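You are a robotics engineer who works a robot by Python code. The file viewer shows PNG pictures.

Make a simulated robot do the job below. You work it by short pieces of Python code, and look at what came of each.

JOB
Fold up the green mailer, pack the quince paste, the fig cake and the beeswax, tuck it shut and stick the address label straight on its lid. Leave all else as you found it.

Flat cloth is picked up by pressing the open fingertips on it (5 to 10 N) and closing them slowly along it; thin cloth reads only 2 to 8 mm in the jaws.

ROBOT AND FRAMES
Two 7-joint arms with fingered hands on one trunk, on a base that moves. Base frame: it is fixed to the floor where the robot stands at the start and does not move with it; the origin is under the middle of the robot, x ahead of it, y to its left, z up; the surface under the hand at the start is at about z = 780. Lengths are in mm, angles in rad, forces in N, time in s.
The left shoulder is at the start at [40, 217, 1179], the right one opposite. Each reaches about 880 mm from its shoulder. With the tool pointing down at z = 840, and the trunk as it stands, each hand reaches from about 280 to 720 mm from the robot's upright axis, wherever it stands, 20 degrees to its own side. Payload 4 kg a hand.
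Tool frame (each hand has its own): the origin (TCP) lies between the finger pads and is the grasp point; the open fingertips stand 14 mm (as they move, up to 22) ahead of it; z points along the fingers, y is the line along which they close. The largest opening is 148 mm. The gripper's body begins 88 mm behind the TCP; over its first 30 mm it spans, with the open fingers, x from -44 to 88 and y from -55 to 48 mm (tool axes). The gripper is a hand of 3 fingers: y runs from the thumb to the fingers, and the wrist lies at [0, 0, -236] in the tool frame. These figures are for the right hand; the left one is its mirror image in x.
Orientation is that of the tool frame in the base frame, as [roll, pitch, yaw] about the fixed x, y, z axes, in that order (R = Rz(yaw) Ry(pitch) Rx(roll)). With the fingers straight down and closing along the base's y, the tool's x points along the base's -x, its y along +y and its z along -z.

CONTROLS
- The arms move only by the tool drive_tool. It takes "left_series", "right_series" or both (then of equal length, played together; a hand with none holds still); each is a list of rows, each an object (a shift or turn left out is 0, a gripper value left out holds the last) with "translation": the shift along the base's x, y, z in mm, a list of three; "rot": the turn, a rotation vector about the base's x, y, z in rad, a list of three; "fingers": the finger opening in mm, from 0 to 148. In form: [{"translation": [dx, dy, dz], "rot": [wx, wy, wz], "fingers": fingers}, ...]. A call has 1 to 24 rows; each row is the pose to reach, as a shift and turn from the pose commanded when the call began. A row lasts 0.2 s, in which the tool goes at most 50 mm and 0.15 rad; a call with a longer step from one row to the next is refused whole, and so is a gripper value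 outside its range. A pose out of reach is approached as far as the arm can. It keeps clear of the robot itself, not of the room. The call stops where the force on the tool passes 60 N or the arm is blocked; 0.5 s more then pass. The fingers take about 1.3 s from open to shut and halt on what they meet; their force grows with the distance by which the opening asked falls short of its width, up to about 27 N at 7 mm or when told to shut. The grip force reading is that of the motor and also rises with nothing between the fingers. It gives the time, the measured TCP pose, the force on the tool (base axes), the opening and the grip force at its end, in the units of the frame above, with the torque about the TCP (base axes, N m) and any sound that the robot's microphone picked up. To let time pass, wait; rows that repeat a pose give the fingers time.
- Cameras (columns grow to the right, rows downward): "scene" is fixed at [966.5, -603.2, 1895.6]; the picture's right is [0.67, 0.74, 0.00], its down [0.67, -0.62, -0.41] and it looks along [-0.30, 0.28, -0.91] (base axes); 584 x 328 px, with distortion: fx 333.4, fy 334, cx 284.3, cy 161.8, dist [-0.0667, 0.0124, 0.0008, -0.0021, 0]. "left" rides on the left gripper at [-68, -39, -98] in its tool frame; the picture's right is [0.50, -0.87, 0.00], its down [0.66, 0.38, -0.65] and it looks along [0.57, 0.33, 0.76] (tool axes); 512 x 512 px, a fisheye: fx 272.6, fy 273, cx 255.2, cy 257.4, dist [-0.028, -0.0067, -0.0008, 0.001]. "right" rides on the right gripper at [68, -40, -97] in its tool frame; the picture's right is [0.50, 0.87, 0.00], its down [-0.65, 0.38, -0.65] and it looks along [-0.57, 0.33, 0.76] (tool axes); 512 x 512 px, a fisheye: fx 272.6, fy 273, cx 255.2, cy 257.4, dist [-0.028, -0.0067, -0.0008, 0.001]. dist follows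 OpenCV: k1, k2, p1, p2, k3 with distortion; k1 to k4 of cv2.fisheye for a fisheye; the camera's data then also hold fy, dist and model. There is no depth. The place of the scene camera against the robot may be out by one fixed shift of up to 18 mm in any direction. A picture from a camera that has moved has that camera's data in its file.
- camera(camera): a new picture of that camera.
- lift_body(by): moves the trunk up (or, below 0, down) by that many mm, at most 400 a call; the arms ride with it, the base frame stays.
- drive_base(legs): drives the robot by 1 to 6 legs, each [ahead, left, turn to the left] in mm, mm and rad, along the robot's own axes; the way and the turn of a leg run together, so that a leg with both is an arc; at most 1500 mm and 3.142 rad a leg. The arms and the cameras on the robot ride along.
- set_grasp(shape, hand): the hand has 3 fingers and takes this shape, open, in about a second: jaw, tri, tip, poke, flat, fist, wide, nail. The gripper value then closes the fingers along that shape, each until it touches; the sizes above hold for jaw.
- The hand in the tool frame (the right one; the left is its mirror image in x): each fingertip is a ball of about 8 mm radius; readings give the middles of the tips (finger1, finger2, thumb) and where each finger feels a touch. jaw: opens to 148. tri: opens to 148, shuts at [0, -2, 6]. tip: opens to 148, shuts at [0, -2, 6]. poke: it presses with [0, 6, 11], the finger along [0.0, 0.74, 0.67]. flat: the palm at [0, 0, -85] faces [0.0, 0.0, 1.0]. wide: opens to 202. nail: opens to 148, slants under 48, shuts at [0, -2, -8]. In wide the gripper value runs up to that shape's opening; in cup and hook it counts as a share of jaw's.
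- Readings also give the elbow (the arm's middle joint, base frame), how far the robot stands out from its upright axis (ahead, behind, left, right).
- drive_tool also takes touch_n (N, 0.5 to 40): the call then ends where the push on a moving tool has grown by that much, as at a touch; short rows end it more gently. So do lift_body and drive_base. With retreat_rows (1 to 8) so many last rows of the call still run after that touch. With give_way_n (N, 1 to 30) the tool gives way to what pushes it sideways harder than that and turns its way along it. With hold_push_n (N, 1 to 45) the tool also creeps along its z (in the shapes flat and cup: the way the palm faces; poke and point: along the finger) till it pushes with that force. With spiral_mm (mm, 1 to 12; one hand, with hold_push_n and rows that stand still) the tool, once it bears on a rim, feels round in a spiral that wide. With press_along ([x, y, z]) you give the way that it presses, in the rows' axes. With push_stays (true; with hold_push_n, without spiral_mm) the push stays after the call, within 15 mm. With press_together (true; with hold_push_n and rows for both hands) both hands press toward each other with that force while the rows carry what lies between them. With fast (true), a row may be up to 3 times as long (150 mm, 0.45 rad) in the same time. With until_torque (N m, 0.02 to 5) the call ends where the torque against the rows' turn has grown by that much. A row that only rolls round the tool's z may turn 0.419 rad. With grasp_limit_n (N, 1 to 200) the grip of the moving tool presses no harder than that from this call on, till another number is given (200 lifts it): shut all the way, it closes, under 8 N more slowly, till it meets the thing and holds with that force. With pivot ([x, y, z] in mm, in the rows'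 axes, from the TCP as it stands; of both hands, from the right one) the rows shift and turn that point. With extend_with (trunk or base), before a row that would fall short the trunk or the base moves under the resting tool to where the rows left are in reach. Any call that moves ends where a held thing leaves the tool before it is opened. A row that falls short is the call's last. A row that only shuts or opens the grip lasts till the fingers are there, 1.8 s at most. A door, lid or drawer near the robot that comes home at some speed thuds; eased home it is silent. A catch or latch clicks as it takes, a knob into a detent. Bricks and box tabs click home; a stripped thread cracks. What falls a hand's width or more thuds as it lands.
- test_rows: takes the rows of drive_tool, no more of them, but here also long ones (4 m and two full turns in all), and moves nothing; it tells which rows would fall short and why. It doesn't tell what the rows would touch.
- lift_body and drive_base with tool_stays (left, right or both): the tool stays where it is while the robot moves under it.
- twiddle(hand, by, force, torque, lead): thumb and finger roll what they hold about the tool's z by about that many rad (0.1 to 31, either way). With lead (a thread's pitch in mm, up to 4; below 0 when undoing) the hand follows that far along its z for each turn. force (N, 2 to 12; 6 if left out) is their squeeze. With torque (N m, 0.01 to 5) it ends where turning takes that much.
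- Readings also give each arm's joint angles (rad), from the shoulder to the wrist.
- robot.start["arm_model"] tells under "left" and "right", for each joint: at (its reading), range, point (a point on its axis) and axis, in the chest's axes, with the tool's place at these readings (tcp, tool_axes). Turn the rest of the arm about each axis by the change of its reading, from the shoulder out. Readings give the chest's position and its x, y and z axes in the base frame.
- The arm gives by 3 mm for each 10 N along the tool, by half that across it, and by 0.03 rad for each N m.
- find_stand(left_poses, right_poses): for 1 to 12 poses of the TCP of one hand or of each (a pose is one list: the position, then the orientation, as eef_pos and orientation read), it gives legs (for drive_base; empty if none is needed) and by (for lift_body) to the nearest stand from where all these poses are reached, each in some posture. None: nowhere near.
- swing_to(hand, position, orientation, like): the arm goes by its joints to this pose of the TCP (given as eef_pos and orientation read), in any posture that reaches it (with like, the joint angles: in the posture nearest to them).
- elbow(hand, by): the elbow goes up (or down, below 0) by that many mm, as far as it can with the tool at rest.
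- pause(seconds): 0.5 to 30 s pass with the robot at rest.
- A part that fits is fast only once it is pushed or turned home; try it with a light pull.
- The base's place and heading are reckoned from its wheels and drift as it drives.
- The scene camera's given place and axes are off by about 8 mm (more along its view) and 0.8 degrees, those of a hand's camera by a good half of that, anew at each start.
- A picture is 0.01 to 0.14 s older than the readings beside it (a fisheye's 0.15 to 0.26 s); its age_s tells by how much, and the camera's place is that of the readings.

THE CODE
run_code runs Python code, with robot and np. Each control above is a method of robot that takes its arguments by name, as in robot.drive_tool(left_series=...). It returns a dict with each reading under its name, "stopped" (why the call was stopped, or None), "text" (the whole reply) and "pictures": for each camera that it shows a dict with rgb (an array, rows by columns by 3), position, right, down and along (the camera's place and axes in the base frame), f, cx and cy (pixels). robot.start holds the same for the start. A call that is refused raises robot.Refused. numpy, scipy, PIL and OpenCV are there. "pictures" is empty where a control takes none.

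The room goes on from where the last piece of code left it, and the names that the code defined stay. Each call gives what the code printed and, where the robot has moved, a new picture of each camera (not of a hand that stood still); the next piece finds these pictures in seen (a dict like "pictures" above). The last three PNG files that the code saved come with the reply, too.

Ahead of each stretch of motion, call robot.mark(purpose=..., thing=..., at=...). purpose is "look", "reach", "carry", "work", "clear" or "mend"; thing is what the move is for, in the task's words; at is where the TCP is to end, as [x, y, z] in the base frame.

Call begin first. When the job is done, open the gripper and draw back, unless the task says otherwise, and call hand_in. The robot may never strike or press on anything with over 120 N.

Request:
begin()

```text
The code runs in /workdir/runs/start0.
time_s: 0.0
left_eef_pos: [569.2, 208.3, 1057.0]
left_orientation: [-3.141, 0.0, -3.141]
left_wrist_force: [0.7, -0.4, -0.6]
left_ft_torque: [-0.01, 0.01, 0.0]
left_width: 148.2
left_grip_force: 0.0
left_shape: jaw
left_fingertips: [[-71.2, 41.5, 5.6], [71.1, 41.3, 5.6], [0.3, -82.4, 5.2]]
left_joint angles: [1.861, 0.569, -1.698, 1.386, -2.009, 2.014, -1.429]
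left_elbow: [352.9, 388.2, 1266.4]
right_eef_pos: [407.4, -197.2, 1043.0]
right_orientation: [3.141, -0.001, -3.141]
right_wrist_force: [0.8, 0.1, 0.9]
right_ft_torque: [0.03, 0.01, -0.01]
right_width: 148.0
right_grip_force: 0.0
right_shape: jaw
right_fingertips: [[71.1, 40.8, 5.2], [-70.7, 41.0, 6.2], [0.1, -81.5, 5.6]]
right_joint angles: [1.635, 0.784, -1.29, 2.117, -2.201, 2.3, 2.096]
right_elbow: [319.5, -454.0, 1206.0]
trunk travel left (down, up): [-350.0, 156.0]
robot x, y, heading: [-0.9, 2.5, 0.001]
stands out: [664.0, 276.0, 460.0, 525.0]
chest position: [5.9, -0.4, 1178.6]
chest axes: [[1.0, 0.0, -0.0048], [0.0, 1.0, 0.0002], [0.0048, -0.0002, 1.0]]
at 0 s; pictures: scene, right, left
```

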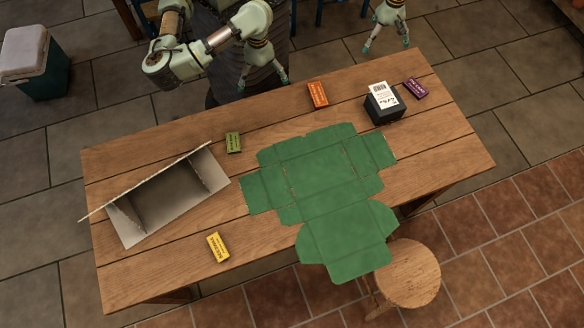

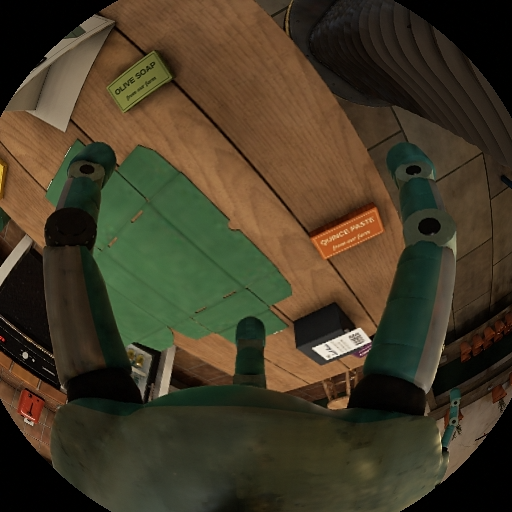

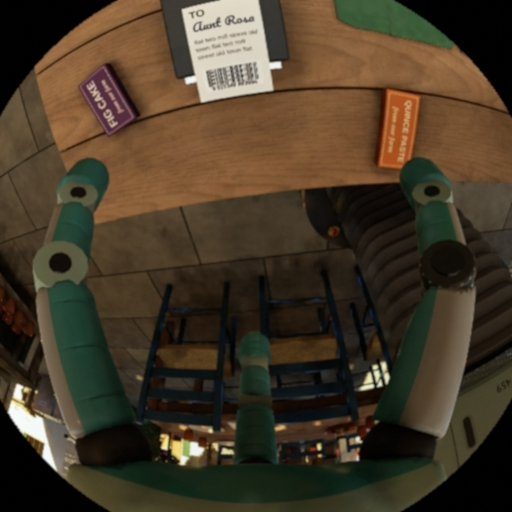

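```python
import cv2, json
from PIL import Image
print(robot.start.keys())
P=robot.start['pictures']
for k,v in P.items():
    print(k,{a:(b if a!='rgb' else b.shape) for a,b in v.items()})
print(robot.start['arm_model'])
im=P['scene']['rgb']
Image.fromarray(cv2.resize(im,None,fx=3,fy=3,interpolation=cv2.INTER_CUBIC)).save('scene3.png')
Image.fromarray(cv2.resize(im[100:300,220:420],None,fx=6,fy=6,interpolation=cv2.INTER_CUBIC)).save('scene6.png')
Image.fromarray(cv2.resize(P['right']['rgb'],None,fx=2.5,fy=2.5,interpolation=cv2.INTER_CUBIC)).save('right.png')
print([m for m in dir(robot) if not m.startswith('_')])
```

```text
dict_keys(['stopped', 'text', 'time_s', 'left_eef_pos', 'left_orientation', 'left_wrist_force', 'left_ft_torque', 'left_width', 'left_grip_force', 'left_shape', 'left_fingertips', 'left_joint angles', 'left_elbow', 'right_eef_pos', 'right_orientation', 'right_wrist_force', 'right_ft_torque', 'right_width', 'right_grip_force', 'right_shape', 'right_fingertips', 'right_joint angles', 'right_elbow', 'trunk travel left (down, up)', 'robot x, y, heading', 'stands out', 'chest position', 'chest axes', 'pictures', 'arm_model'])
scene {'position': array([ 966.5, -603.2, 1895.6]), 'right': array([0.6747, 0.7381, 0.    ]), 'down': array([ 0.6738, -0.616 , -0.4081]), 'along': array([-0.3012,  0.2753, -0.913 ]), 'f': 333.4, 'cx': 284.3, 'cy': 161.8, 'fy': 334.0, 'dist': array([-0.0667,  0.0124,  0.0008, -0.0021,  0.    ]), 'model': 'radial', 'age_s': 0.089, 'rgb': (328, 584, 3)}
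right {'position': array([ 337.1, -238.5, 1140.5]), 'right': array([-0.5005,  0.8657,  0.0021]), 'down': array([0.6564, 0.378 , 0.6529]), 'along': array([ 0.5644,  0.3281, -0.7574]), 'f': 272.6, 'cx': 255.2, 'cy': 257.4, 'fy': 273.0, 'dist': array([-0.028 , -0.0067, -0.0008,  0.001 ]), 'model': 'fisheye', 'age_s': 0.177, 'rgb': (512, 512, 3)}
left {'position': array([ 637.7,  167.6, 1153.8]), 'right': array([-4.993e-01, -8.664e-01,  8.000e-04]), 'down': array([-0.6542,  0.3777,  0.6553]), 'along': array([-0.5681,  0.3267, -0.7554]), 'f': 272.6, 'cx': 255.2, 'cy': 257.4, 'fy': 273.0, 'dist': array([-0.028 , -0.0067, -0.0008,  0.001 ]), 'model': 'fisheye', 'age_s': 0.172, 'rgb': (512, 512, 3)}
{'left': {'at': [1.86035, 0.56863, -1.69873, 1.38544, -2.00922, 2.01341, -1.4296], 'range': [[-1.15192, 2.96706], [-0.40143, 2.56563], [-2.56563, 2.56563], [0.03491, 2.51327], [-2.86234, 2.86234], [-2.86234, 2.86234], [-3.00197, 3.00197]], 'point': [[34.4, 146.6, 1.0], [34.4, 216.8, 1.0], [122.7, 275.8, 27.7], [345.4, 388.4, 91.2], [427.3, 344.7, 105.1], [557.1, 208.3, 119.7], [557.6, 208.3, 64.7]], 'axis': [[0.0, -1.0, 0.0002], [-0.2901, 0.0002, 0.957], [-0.8064, -0.5386, -0.2444], [0.222, 0.1074, -0.9691], [-0.6874, 0.7222, -0.0774], [0.1168, 0.8575, 0.501], [-0.0091, 0.0002, 1.0]], 'slides': [False, False, False, False, False, False, False], 'tcp': [559.2, 208.2, -115.9], 'tool_axes': [[-1.0, -0.0005, -0.0091], [-0.0005, 1.0, -0.0002], [0.0091, -0.0002, -1.0]]}, 'right': {'at': [1.63502, 0.78418, -1.28945, 2.11778, -2.20103, 2.29982, 2.09631], 'range': [[-1.15192, 2.96706], [-0.40143, 2.56563], [-2.56563, 2.56563], [0.03491, 2.51327], [-2.86234, 2.86234], [-2.86234, 2.86234], [-3.00197, 3.00197]], 'point': [[34.4, -146.2, 1.0], [34.4, -216.3, 1.0], [111.8, -293.7, 6.4], [312.1, -453.8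, 28.7], [357.8, -377.0, 57.3], [394.5, -197.9, 104.7], [395.0, -197.9, 49.7]], 'axis': [[0.0, -1.0, 0.0002], [0.069, -0.0002, -0.9976], [0.7063, -0.7062, 0.049], [-0.2619, -0.1964, 0.9449], [0.1944, 0.9483, 0.251], [-0.4304, 0.749, -0.5037], [0.0084, 0.0001, -1.0]], 'slides': [False, False, False, False, False, False, False], 'tcp': [396.5, -197.9, -131.0], 'tool_axes': [[-1.0, -0.0004, -0.0084], [-0.0004, 1.0, 0.0001], [0.0084, 0.0001, -1.0]]}}
['Refused', 'start']
at 0 s; pictures: scene3.png, scene6.png, right.png
```

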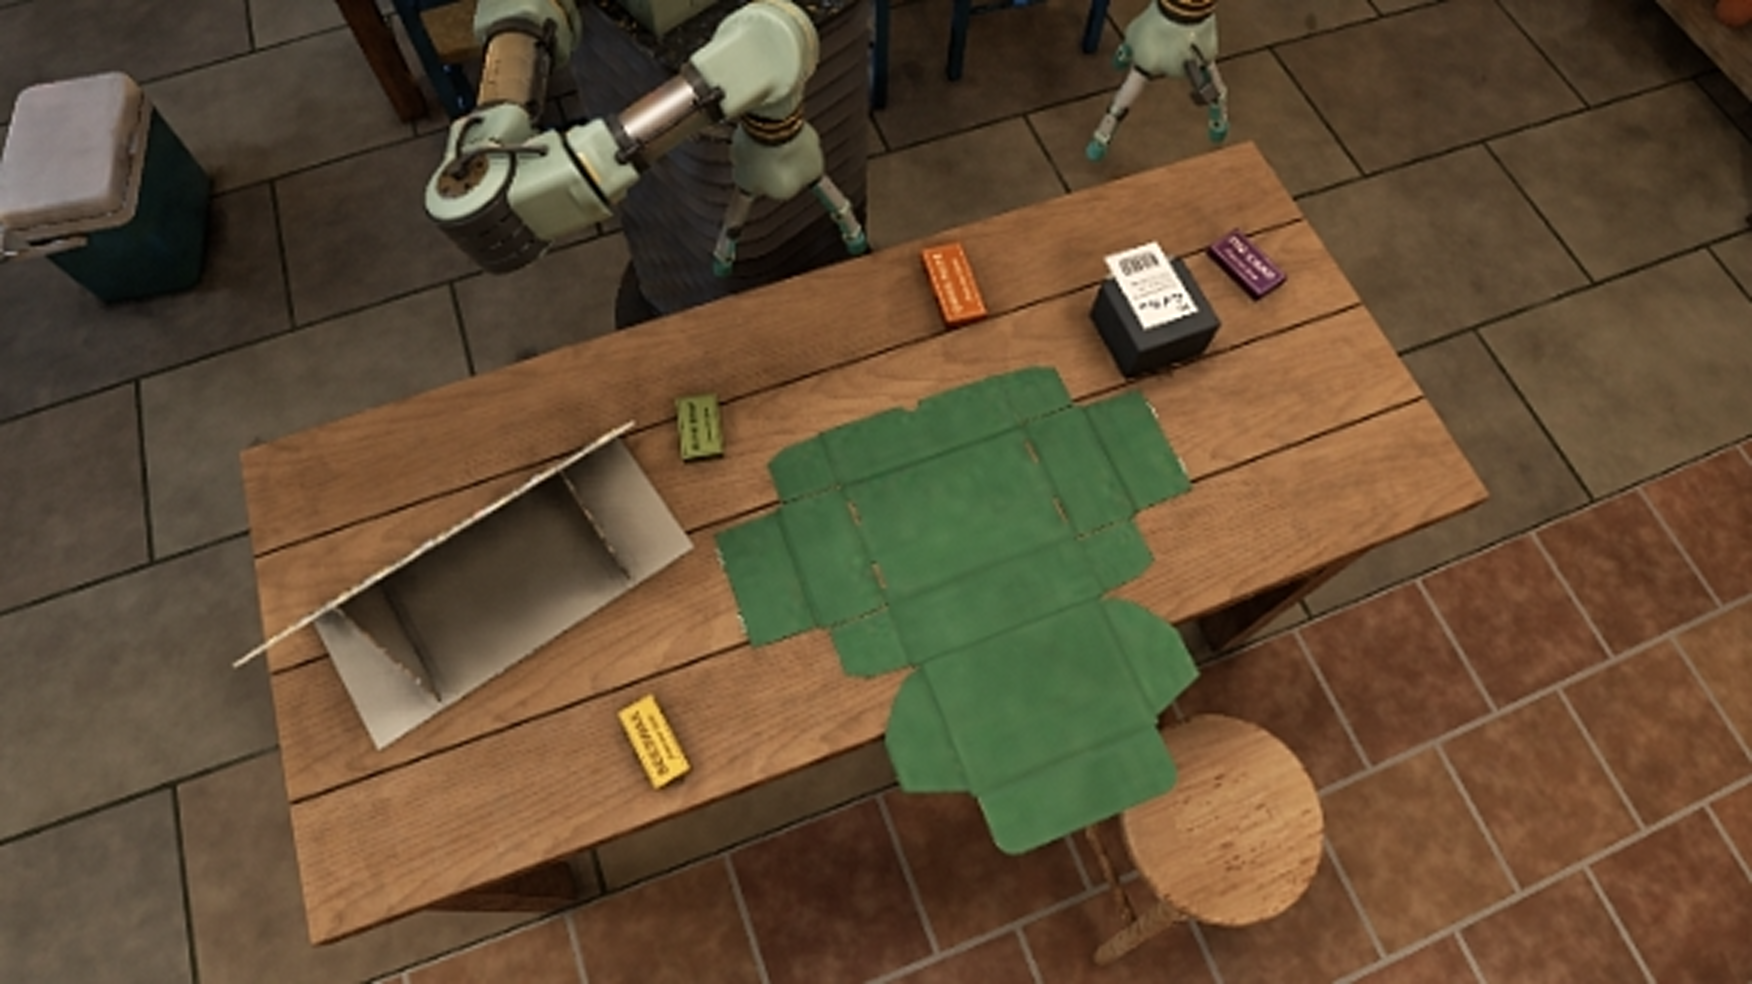

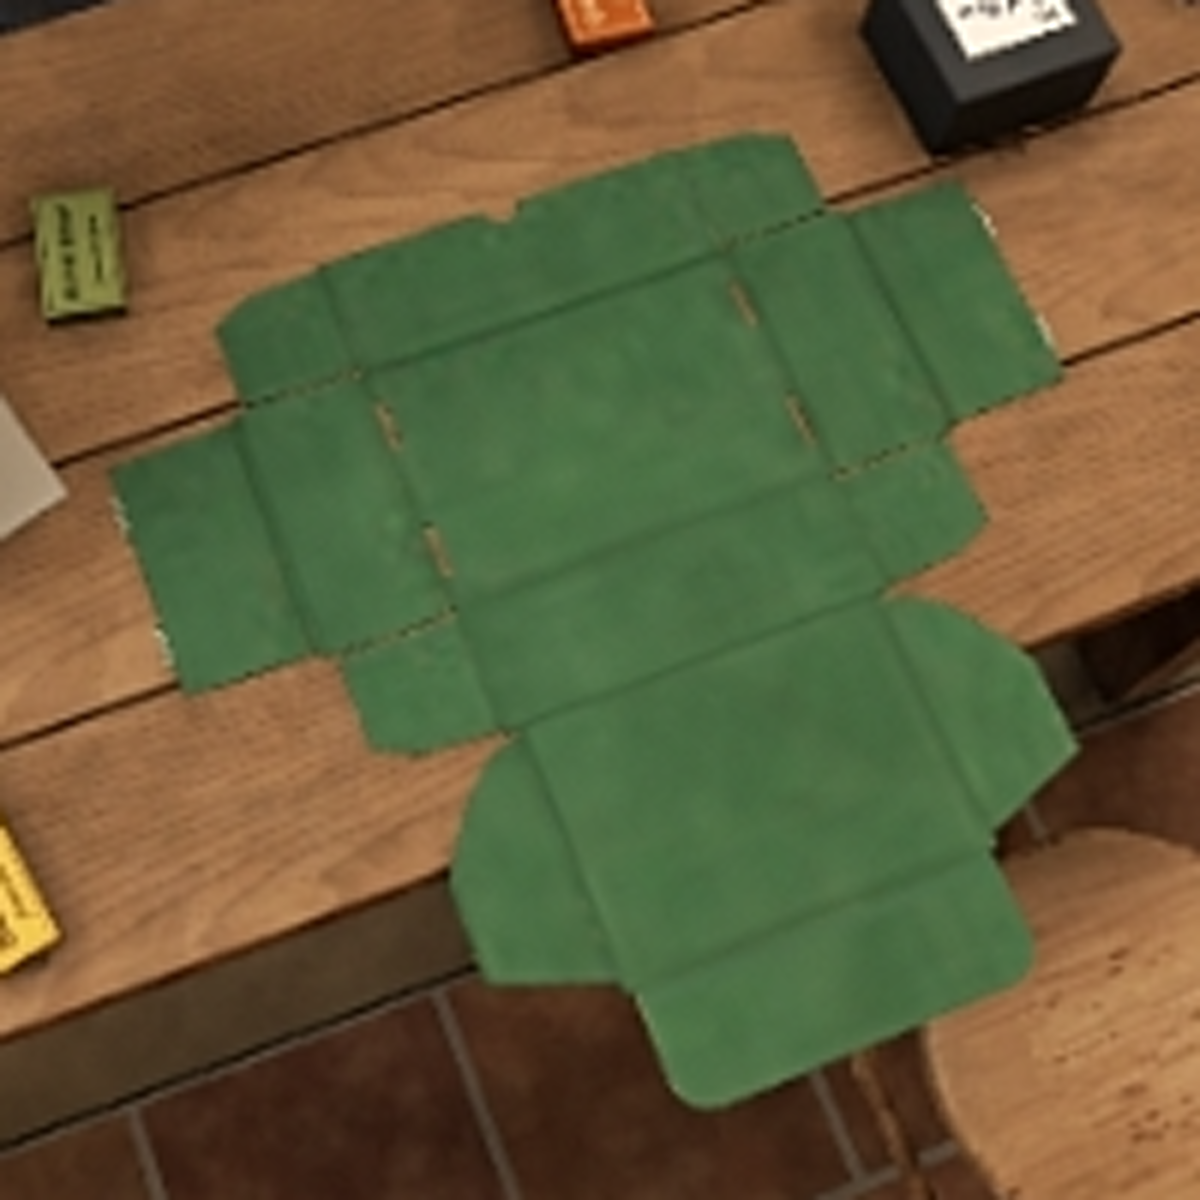

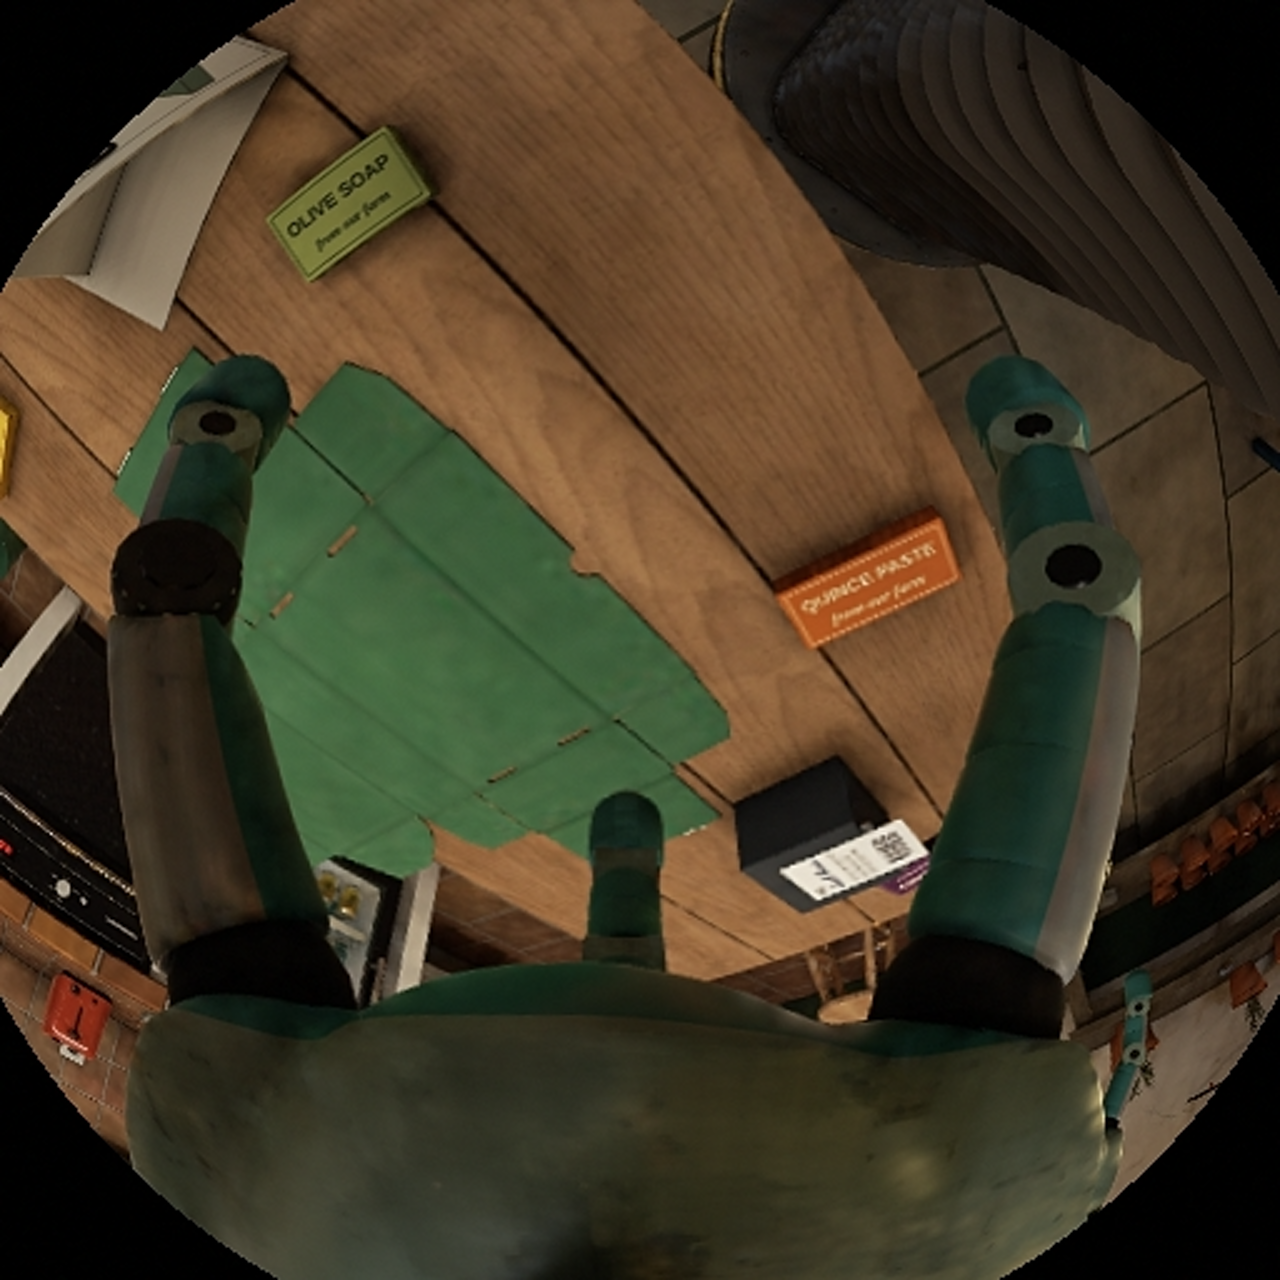

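```python
from scipy.spatial.transform import Rotation as Rot
def camR(c): return np.array([c['right'],c['down'],c['along']],float)
def proj(c,X):
    X=np.asarray(X,float); sh=X.shape[:-1]
    p=(X.reshape(-1,3)-c['position'])@camR(c).T
    d=c['dist']
    if c['model']=='fisheye':
        r=np.hypot(p[:,0],p[:,1]); th=np.arctan2(r,p[:,2])
        td=th*(1+d[0]*th**2+d[1]*th**4+d[2]*th**6+d[3]*th**8)
        s=td/np.maximum(r,1e-9)
        u=c['f']*p[:,0]*s+c['cx']; v=c['fy']*p[:,1]*s+c['cy']
        bad=th>1.4
    else:
        x=p[:,0]/p[:,2]; y=p[:,1]/p[:,2]; r2=x*x+y*y
        k=1+d[0]*r2+d[1]*r2**2+d[4]*r2**3
        xd=x*k+2*d[2]*x*y+d[3]*(r2+2*x*x); yd=y*k+d[2]*(r2+2*y*y)+2*d[3]*x*y
        u=c['f']*xd+c['cx']; v=c['fy']*yd+c['cy']; bad=(p[:,2]<=0)|(r2>2)
    u[bad]=-1000; v[bad]=-1000
    return np.stack([u,v],-1).reshape(sh+(2,))
def ray(c,uv):
    uv=np.asarray(uv,float).reshape(-1,2)
    K=np.array([[c['f'],0,c['cx']],[0,c['fy'],c['cy']],[0,0,1]])
    if c['model']=='fisheye':
        x=(uv[:,0]-c['cx'])/c['f']; y=(uv[:,1]-c['cy'])/c['fy']; td=np.hypot(x,y); th=td.copy(); d=c['dist']
        for _ in range(30): th=td/(1+d[0]*th**2+d[1]*th**4+d[2]*th**6+d[3]*th**8)
        s=np.sin(th)/np.maximum(td,1e-9)
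        p=np.stack([x*s,y*s,np.cos(th)],-1)
    else:
        q=cv2.undistortPoints(uv.reshape(-1,1,2),K,np.array(c['dist'])).reshape(-1,2)
        p=np.c_[q,np.ones(len(q))]
    w=p@camR(c); return w/np.linalg.norm(w,axis=1,keepdims=True)
def onz(c,uv,z):
    w=ray(c,uv); t=(z-c['position'][2])/w[:,2]
    return (c['position']+w*t[:,None]).squeeze()
def tri(obs):
    A=np.zeros((3,3)); b=np.zeros(3)
    for c,uv in obs:
        w=ray(c,uv)[0]; M=np.eye(3)-np.outer(w,w); A+=M; b+=M@c['position']
    X=np.linalg.solve(A,b)
    return X,[float(np.linalg.norm(np.cross(X-c['position'],ray(c,uv)[0]))) for c,uv in obs]
def ortho(c,z,x0,x1,y0,y1,s=1.0,grid=50,name=None):
    # x up, y to the left
    xs=x1-(np.arange(int((x1-x0)*s)))/s; ys=y1-(np.arange(int((y1-y0)*s)))/s
    X,Y=np.meshgrid(xs,ys,indexing='ij')
    uv=proj(c,np.stack([X,Y,np.full_like(X,z)],-1)).astype(np.float32)
    im=cv2.remap(c['rgb'],uv[...,0],uv[...,1],cv2.INTER_CUBIC)
    if grid:
        ov=im.copy()
        for x in range(int(np.ceil(x0/grid))*grid,int(x1),grid):
            r=int(round((x1-x)*s)); cv2.line(ov,(0,r),(im.shape[1],r),(255,255,255),1)
        for y in range(int(np.ceil(y0/grid))*grid,int(y1),grid):
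            r=int(round((y1-y)*s)); cv2.line(ov,(r,0),(r,im.shape[0]),(255,255,255),1)
        im=cv2.addWeighted(im,0.8,ov,0.2,0)
        for x in range(int(np.ceil(x0/grid))*grid,int(x1),grid):
            cv2.putText(im,str(x),(2,int((x1-x)*s)-2),0,0.4,(255,255,0),1)
        for y in range(int(np.ceil(y0/grid))*grid,int(y1),grid):
            cv2.putText(im,str(y),(int((y1-y)*s)+2,12),0,0.4,(255,255,0),1)
    if name: Image.fromarray(im).save(name)
    return im
def save(im,name,s=1):
    if s!=1: im=cv2.resize(im,None,fx=s,fy=s,interpolation=cv2.INTER_CUBIC)
    Image.fromarray(im).save(name)
P0=P
ortho(P['scene'],780,50,1150,-1100,500,1.0,100,'o_scene.png');
ortho(P['right'],780,150,950,-650,400,1.3,50,'o_right.png');
ortho(P['left'],780,150,950,-650,400,1.3,50,'o_left.png');
```

```text
at 0 s; pictures: o_scene.png, o_right.png, o_left.png
```

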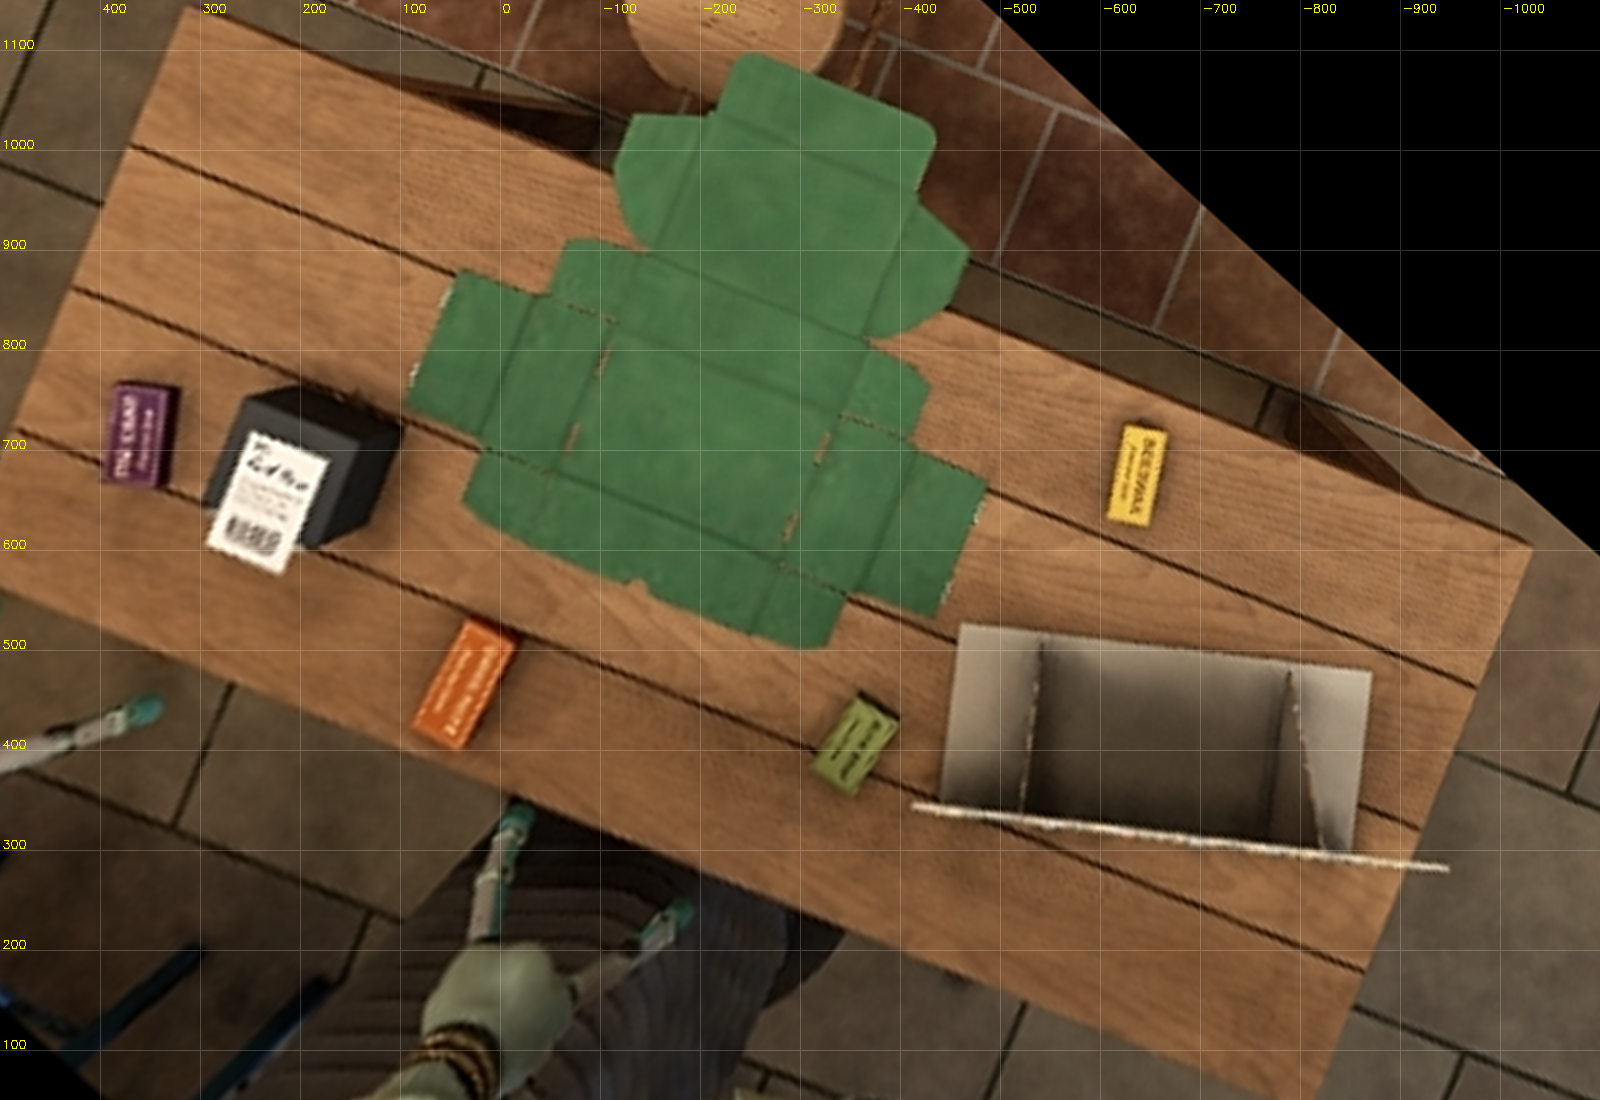

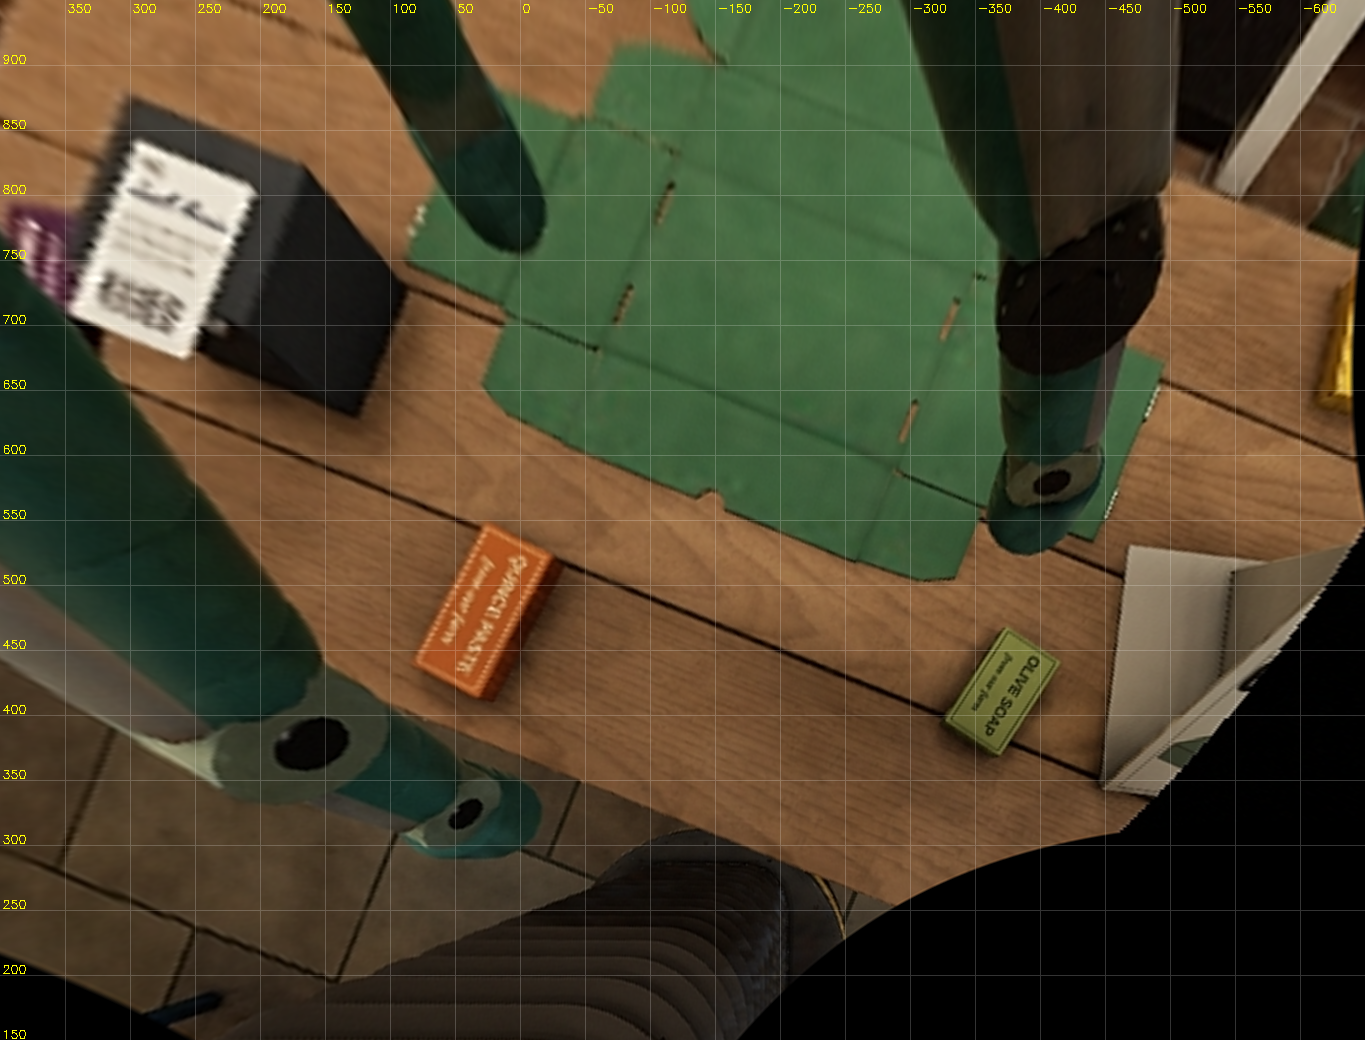

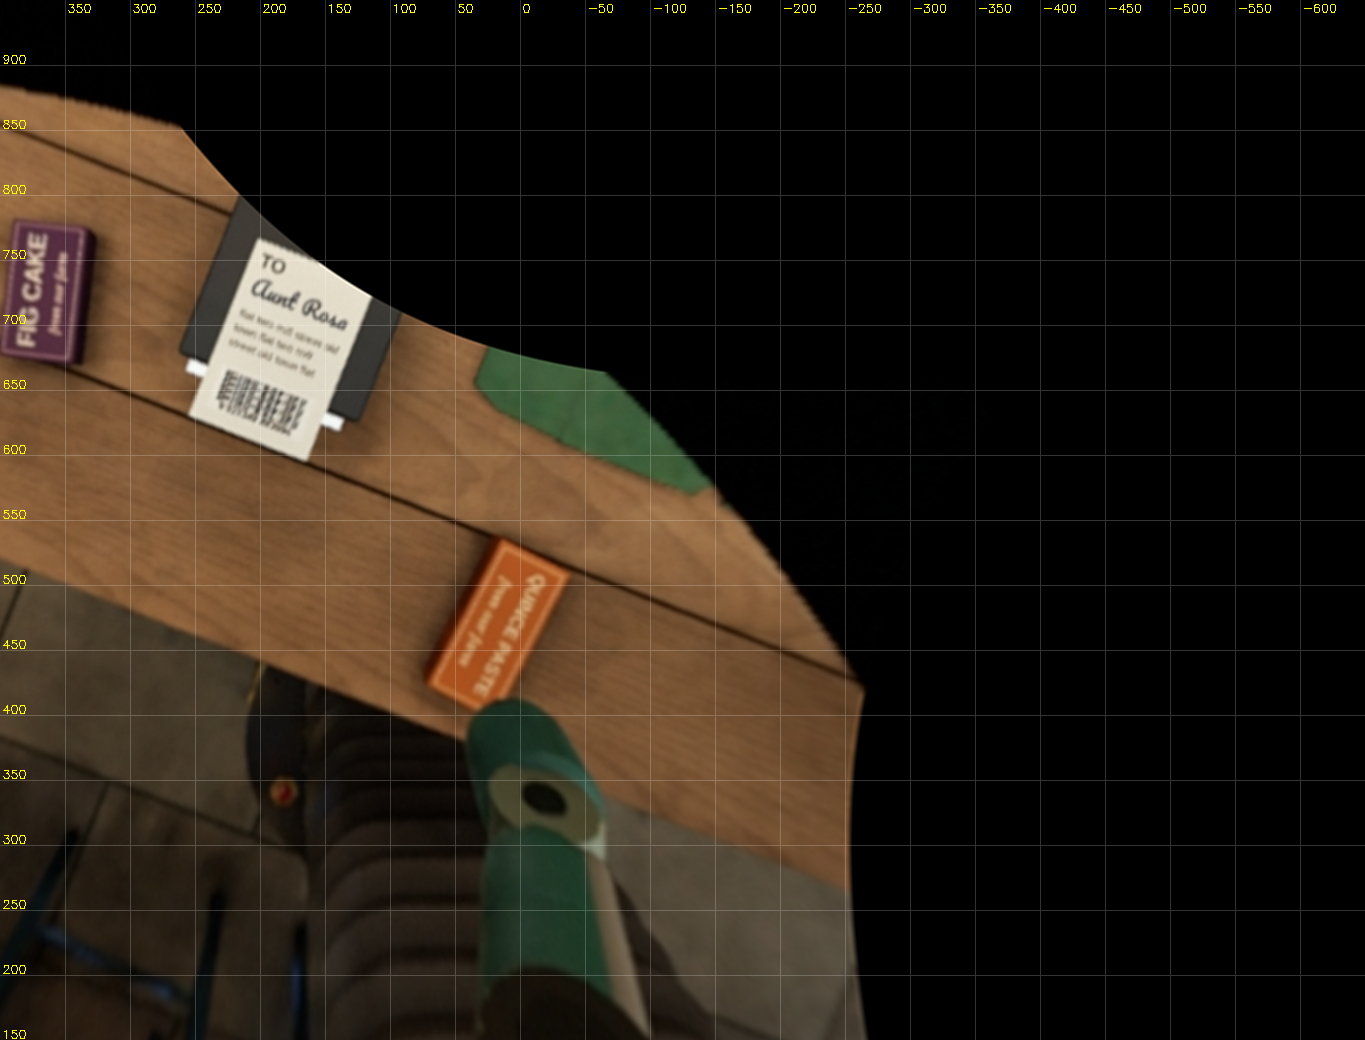

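```python
def Rz(a): return Rot.from_rotvec([0,0,a]).as_matrix()
def ortho2(c,org,ang,z,u0,u1,v0,v1,s=2.0,grid=20,name=None,lab=True):
    us=u1-(np.arange(int((u1-u0)*s)))/s; vs=v1-(np.arange(int((v1-v0)*s)))/s
    U,V=np.meshgrid(us,vs,indexing='ij')
    X=org[0]+U*np.cos(ang)-V*np.sin(ang); Y=org[1]+U*np.sin(ang)+V*np.cos(ang)
    uv=proj(c,np.stack([X,Y,np.full_like(X,z)],-1)).astype(np.float32)
    im=cv2.remap(c['rgb'],uv[...,0],uv[...,1],cv2.INTER_CUBIC)
    if grid:
        ov=im.copy()
        for x in range(int(np.ceil(u0/grid))*grid,int(u1),grid):
            r=int(round((u1-x)*s)); cv2.line(ov,(0,r),(im.shape[1],r),(255,255,255),1)
        for y in range(int(np.ceil(v0/grid))*grid,int(v1),grid):
            r=int(round((v1-y)*s)); cv2.line(ov,(r,0),(r,im.shape[0]),(255,255,255),1)
        im=cv2.addWeighted(im,0.88,ov,0.12,0)
        for x in range(int(np.ceil(u0/grid))*grid,int(u1),grid):
            cv2.putText(im,str(x),(2,int((u1-x)*s)-2),0,0.35,(255,255,0),1)
        for y in range(int(np.ceil(v0/grid))*grid,int(v1),grid):
            cv2.putText(im,str(y),(int((v1-y)*s)+2,12),0,0.35,(255,255,0),1)
    if name: Image.fromarray(im).save(name)
    return im
# average several stills to cut noise
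def still(cam,n=4):
    ims=[];
    for i in range(n):
        c=robot.camera(camera=cam)['pictures'][cam]; ims.append(c['rgb'].astype(float))
    c=dict(c); c['rgb']=np.clip(np.mean(ims,0),0,255).astype(np.uint8); return c
cs=still('scene',6); cr=still('right',4); cl=still('left',4)
S0,R0,L0=cs,cr,cl
ortho2(cs,(705,-197),np.radians(-22),782,-180,400,-300,300,2.2,20,'a.png');
ortho2(cr,(709,-202),np.radians(-22),782,-180,300,-300,300,2.2,20,'b.png');
```

```text
at 0 s; pictures: a.png, b.png
```

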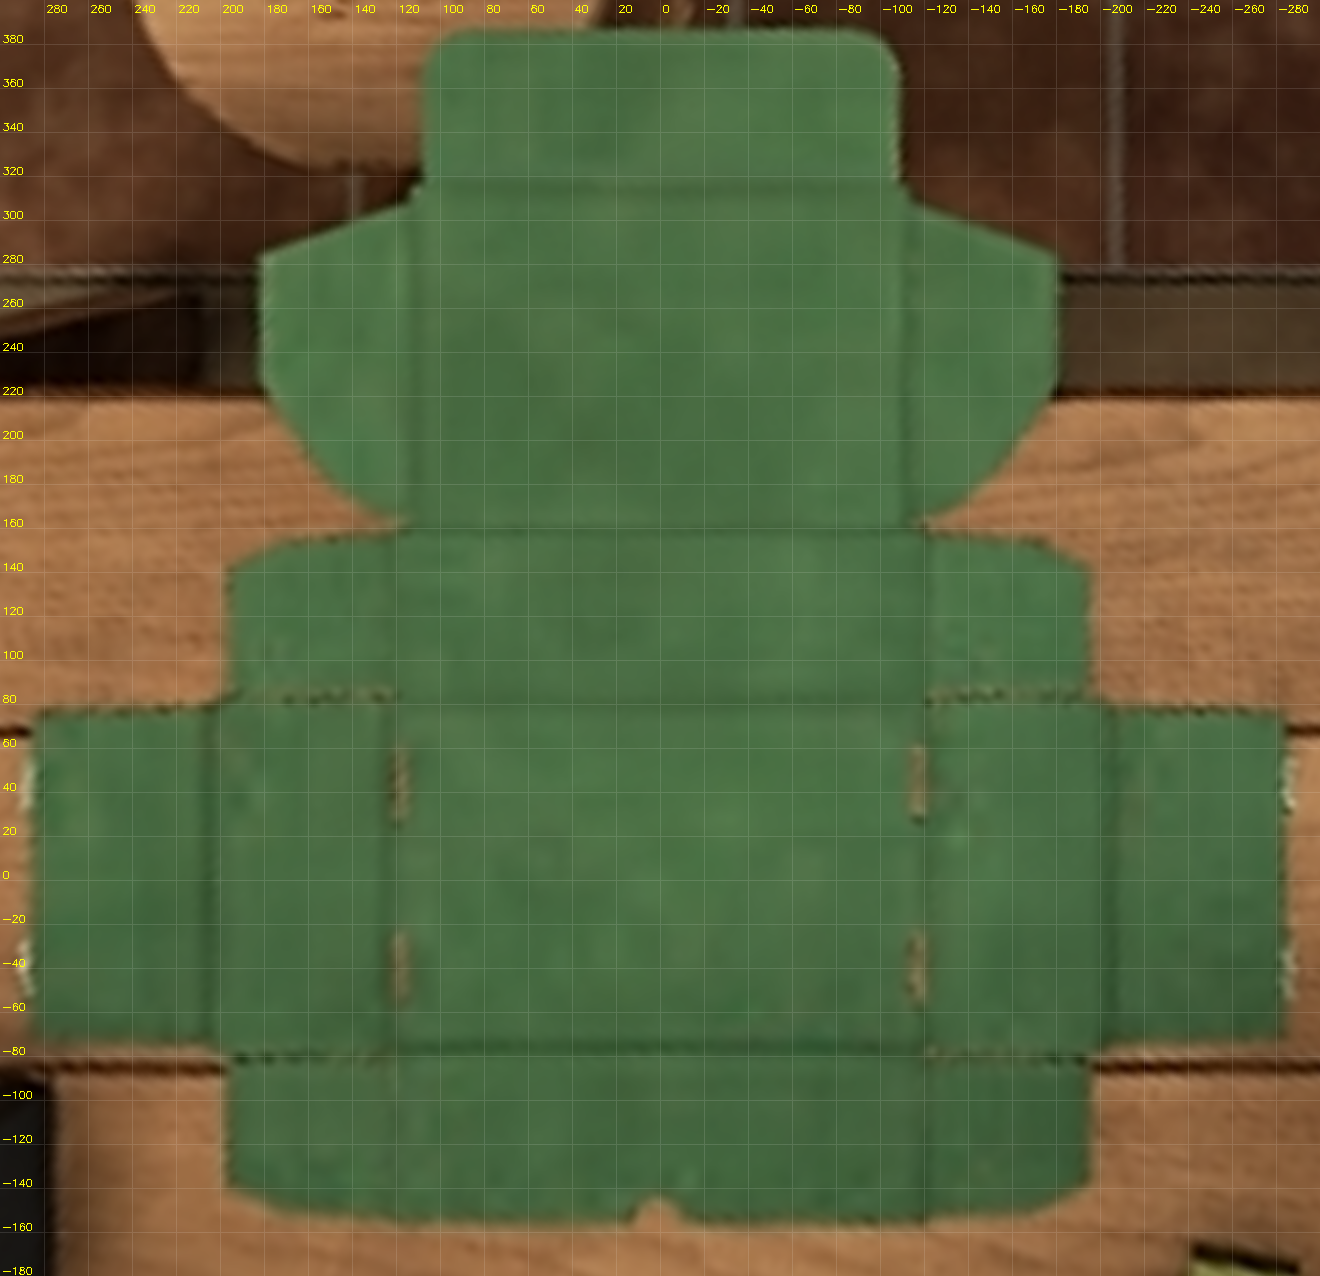

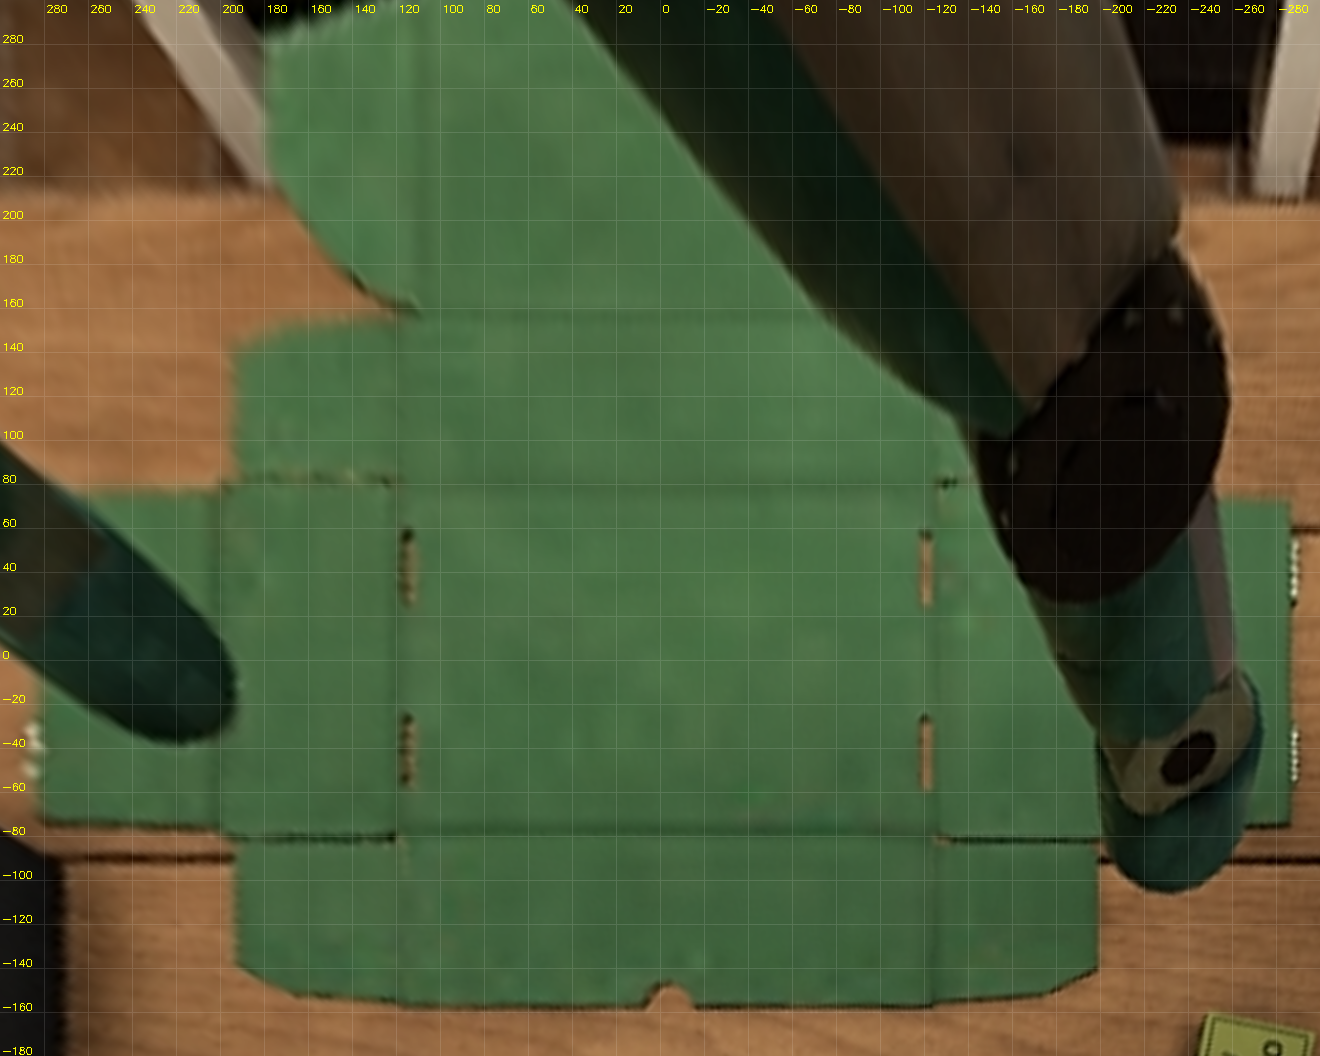

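```python
from scipy.spatial.transform import Slerp
RD=np.diag([-1.,1,-1])
def rv(v): return Rot.from_rotvec(np.asarray(v,float)).as_matrix()
def meas(r,h): return np.array(r[h+'_eef_pos'],float), Rot.from_euler('xyz',r[h+'_orientation']).as_matrix()
last=robot.start
CMD={h:meas(last,h) for h in ('left','right')}
CAMT={'right':(np.array([68,-40,-97.]),np.array([[0.50,0.87,0],[-0.65,0.38,-0.65],[-0.57,0.33,0.76]])),
      'left':(np.array([-68,-39,-98.]),np.array([[0.50,-0.87,0],[0.66,0.38,-0.65],[0.57,0.33,0.76]]))}
for h in CAMT:
    p,R=meas(last,h); c=P0[h]
    CAMT[h]=(R.T@(c['position']-p), camR(c)@R); print(h,CAMT[h])
def fakecam(h,p,R):
    c=dict(P0[h]); c['position']=p+R@CAMT[h][0]; A=CAMT[h][1]@R.T
    c['right'],c['down'],c['along']=A; return c
def rows_from(h,poses):
    p0,R0_=CMD[h]; out=[]
    for q in poses:
        d={'translation':[float(x) for x in q[0]-p0],'rot':[float(x) for x in Rot.from_matrix(q[1]@R0_.T).as_rotvec()]}
        if len(q)>2 and q[2] is not None: d['fingers']=float(q[2])
        out.append(d)
    return out
board=np.array([[345,-440,780],[300,-852,780],[439,-868,1037],[488,-456,1037],[393,-654,908.]])
Rl=Rz(np.radians(-10))@rv([0,-np.radians(18),0])@Rz(np.radians(-30))@RD
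pl=np.array([185,-610,1115.])-Rl@CAMT['right'][0]
print(pl,proj(fakecam('right',pl,Rl),board))
print(robot.test_rows(right_series=rows_from('right',[(pl,Rl)]))['text'])
```

```text
right (array([ 70.42192907, -41.20057994, -97.45406158]), array([[ 0.4999887 ,  0.86599727, -0.00108678],
       [-0.65597068,  0.37799818, -0.65333239],
       [-0.56535147,  0.32731685,  0.75702915]]))
left (array([-68.47586697, -40.79795133, -96.77583794]), array([[ 4.99813387e-01, -8.66104258e-01, -2.86700283e-04],
       [ 6.53976040e-01,  3.77699215e-01, -6.55523960e-01],
       [ 5.67906280e-01,  3.27484262e-01,  7.55206048e-01]]))
[ 291.15448732 -628.24086871 1047.5275943 ] [[397.37526962  96.37965073]
 [104.17364075 115.00910792]
 [ 90.92255407 324.91449135]
 [425.00616711 318.98495997]
 [248.26065319 195.35119615]]
every row is in reach
right fingertips at the last pose, as now bent (base frame): [[265.0, -553.0, 1030.0], [368.0, -643.0, 1068.0], [240.0, -693.0, 1030.0]]
at 0 s; pictures: scene
```

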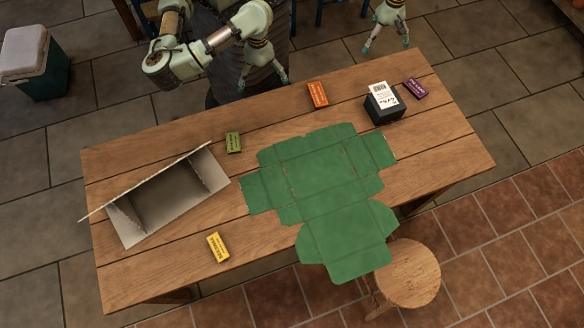

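```python
def ang(Ra,Rb): return np.linalg.norm(Rot.from_matrix(Rb@Ra.T).as_rotvec())
def lerp(a,b,t):
    R=rv(Rot.from_matrix(b[1]@a[1].T).as_rotvec()*t)@a[1]
    return (a[0]+(b[0]-a[0])*t,R)
WID={'left':148.,'right':148.}
def path(h,wps,step=40,rstep=0.13,n=None,start=None):
    """rows through waypoints (p,R[,w]); even pace"""
    a=start if start is not None else (CMD[h][0],CMD[h][1],WID[h])
    pts=[a]
    for q in wps: pts.append((np.asarray(q[0],float),q[1],(q[2] if len(q)>2 and q[2] is not None else pts[-1][2])))
    L=[max(np.linalg.norm(b[0]-a[0])/step,ang(a[1],b[1])/rstep,abs(b[2]-a[2])/30,1e-6) for a,b in zip(pts,pts[1:])]
    cum=np.r_[0,np.cumsum(L)]
    if n is None: n=max(1,int(np.ceil(cum[-1]-1e-6)))
    out=[]
    for s in np.linspace(0,cum[-1],n+1)[1:]:
        i=min(max(np.searchsorted(cum,s)-1,0),len(L)-1); t=min((s-cum[i])/L[i],1)
        p,R=lerp(pts[i],pts[i+1],t); out.append((p,R,pts[i][2]+(pts[i+1][2]-pts[i][2])*t))
    return out
def brief(r,hs=('left','right')):
    print('t',r.get('time_s'),'stopped:',r.get('stopped'))
    for h in hs:
        if h+'_eef_pos' in r: print(' ',h,r[h+'_eef_pos'],r[h+'_orientation'],'F',r[h+'_wrist_force'],'T',r[h+'_ft_torque'],'w',r[h+'_width'],'g',r[h+'_grip_force'])
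    for l in r['text'].split('\n'):
        if not any(l.startswith(k) for k in ('time_s','left_eef','right_eef','left_ori','right_ori','left_wrist_force:','right_wrist_force:','left_ft','right_ft','left_width','right_width','left_grip','right_grip','left_shape','right_shape','left_fingertips','right_fingertips','left_joint','right_joint','left_elbow','right_elbow','trunk travel','robot x','stands out','chest')): print('  |',l)
def go(left=None,right=None,quiet=False,**kw):
    global last
    S={'left':left,'right':right}; S={h:list(v) for h,v in S.items() if v}
    n=max(len(v) for v in S.values())
    for h in S: S[h]+= [S[h][-1]]*(n-len(S[h]))
    for i in range(0,n,24):
        args={}
        for h in S:
            rows=rows_from(h,S[h][i:i+24])
            if all(abs(q.get('fingers',WID[h])-WID[h])<1e-6 for q in rows):
                for q in rows: q.pop('fingers',None)
            args[h+'_series']=rows
        r=robot.drive_tool(**args,**kw); last=r
        for h in S:
            q=S[h][i:i+24][-1]
            if r['stopped'] or 'hold_push_n' in kw or 'give_way_n' in kw: CMD[h]=meas(r,h)
            else: CMD[h]=(np.array(q[0],float),q[1])
            if len(q)>2 and q[2] is not None: WID[h]=q[2] if not r['stopped'] else r[h+'_width']
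        if r['stopped']: break
    if not quiet: brief(r,list(S))
    return r
Rl=Rz(np.radians(-8))@rv([0,-np.radians(17),0])@Rz(np.radians(-30))@RD
pl=np.array([165,-618,1130.])-Rl@CAMT['right'][0]
print(pl,proj(fakecam('right',pl,Rl),board))
robot.mark(purpose='look',thing='folding card for the green mailer',at=[float(x) for x in pl])
r=go(right=path('right',[(pl,Rl)]))
print(r['text'])
cb=still('right',4); CB=cb
save(cb['rgb'],'card.png',2.5)
```

```text
[ 270.54407707 -632.3588515  1060.65808497] [[392.16269285 110.9692839 ]
 [113.40054036 119.34780174]
 [ 97.27339045 321.23263761]
 [413.57706329 318.96711761]
 [251.58449342 201.81154902]]
t 3.8 stopped: None
  right [267.2, -635.6, 1061.5] [2.991, 0.257, 2.457] F [-0.4, 0.3, 0.1] T [0.0, -0.02, 0.02] w 148.0 g 0.1
  | right joints allow a turn about the tool's z of: [1.92, -4.538]
time_s: 3.8
left_eef_pos: [569.2, 207.3, 1056.2]
left_orientation: [3.141, -0.002, -3.141]
left_wrist_force: [-0.6, -0.3, -0.3]
left_ft_torque: [0.0, -0.02, -0.03]
left_width: 148.2
left_grip_force: 0.0
left_shape: jaw
left_fingertips: [[-71.2, 41.5, 5.6], [71.1, 41.3, 5.6], [0.3, -82.4, 5.2]]
left_joint angles: [1.864, 0.564, -1.702, 1.372, -2.007, 2.018, -1.442]
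left_elbow: [353.1, 386.5, 1262.9]
right_eef_pos: [267.2, -635.6, 1061.5]
right_orientation: [2.991, 0.257, 2.457]
right_wrist_force: [-0.4, 0.3, 0.1]
right_ft_torque: [0.0, -0.02, 0.02]
right_width: 148.0
right_grip_force: 0.1
right_shape: jaw
right_fingertips: [[71.1, 40.8, 5.2], [-70.7, 41.0, 6.2], [0.1, -81.5, 5.6]]
right_joint angles: [1.611, 1.916, -1.218, 1.81, -2.18, 2.03, 1.461]
right_elbow: [-53.9, -569.9, 1183.1]
right joints allow a turn about the tool's z of: [1.92, -4.538]
trunk travel left (down, up): [-350.0, 156.0]
robot x, y, heading: [-0.9, 2.5, 0.001]
stands out: [664.0, 276.0, 457.0, 712.0]
chest position: [4.0, -2.2, 1175.7]
chest axes: [[1.0, 0.0, -0.0032], [0.0, 1.0, 0.0015], [0.0032, -0.0015, 1.0]]
at 4 s; pictures: scene, right, card.png
```

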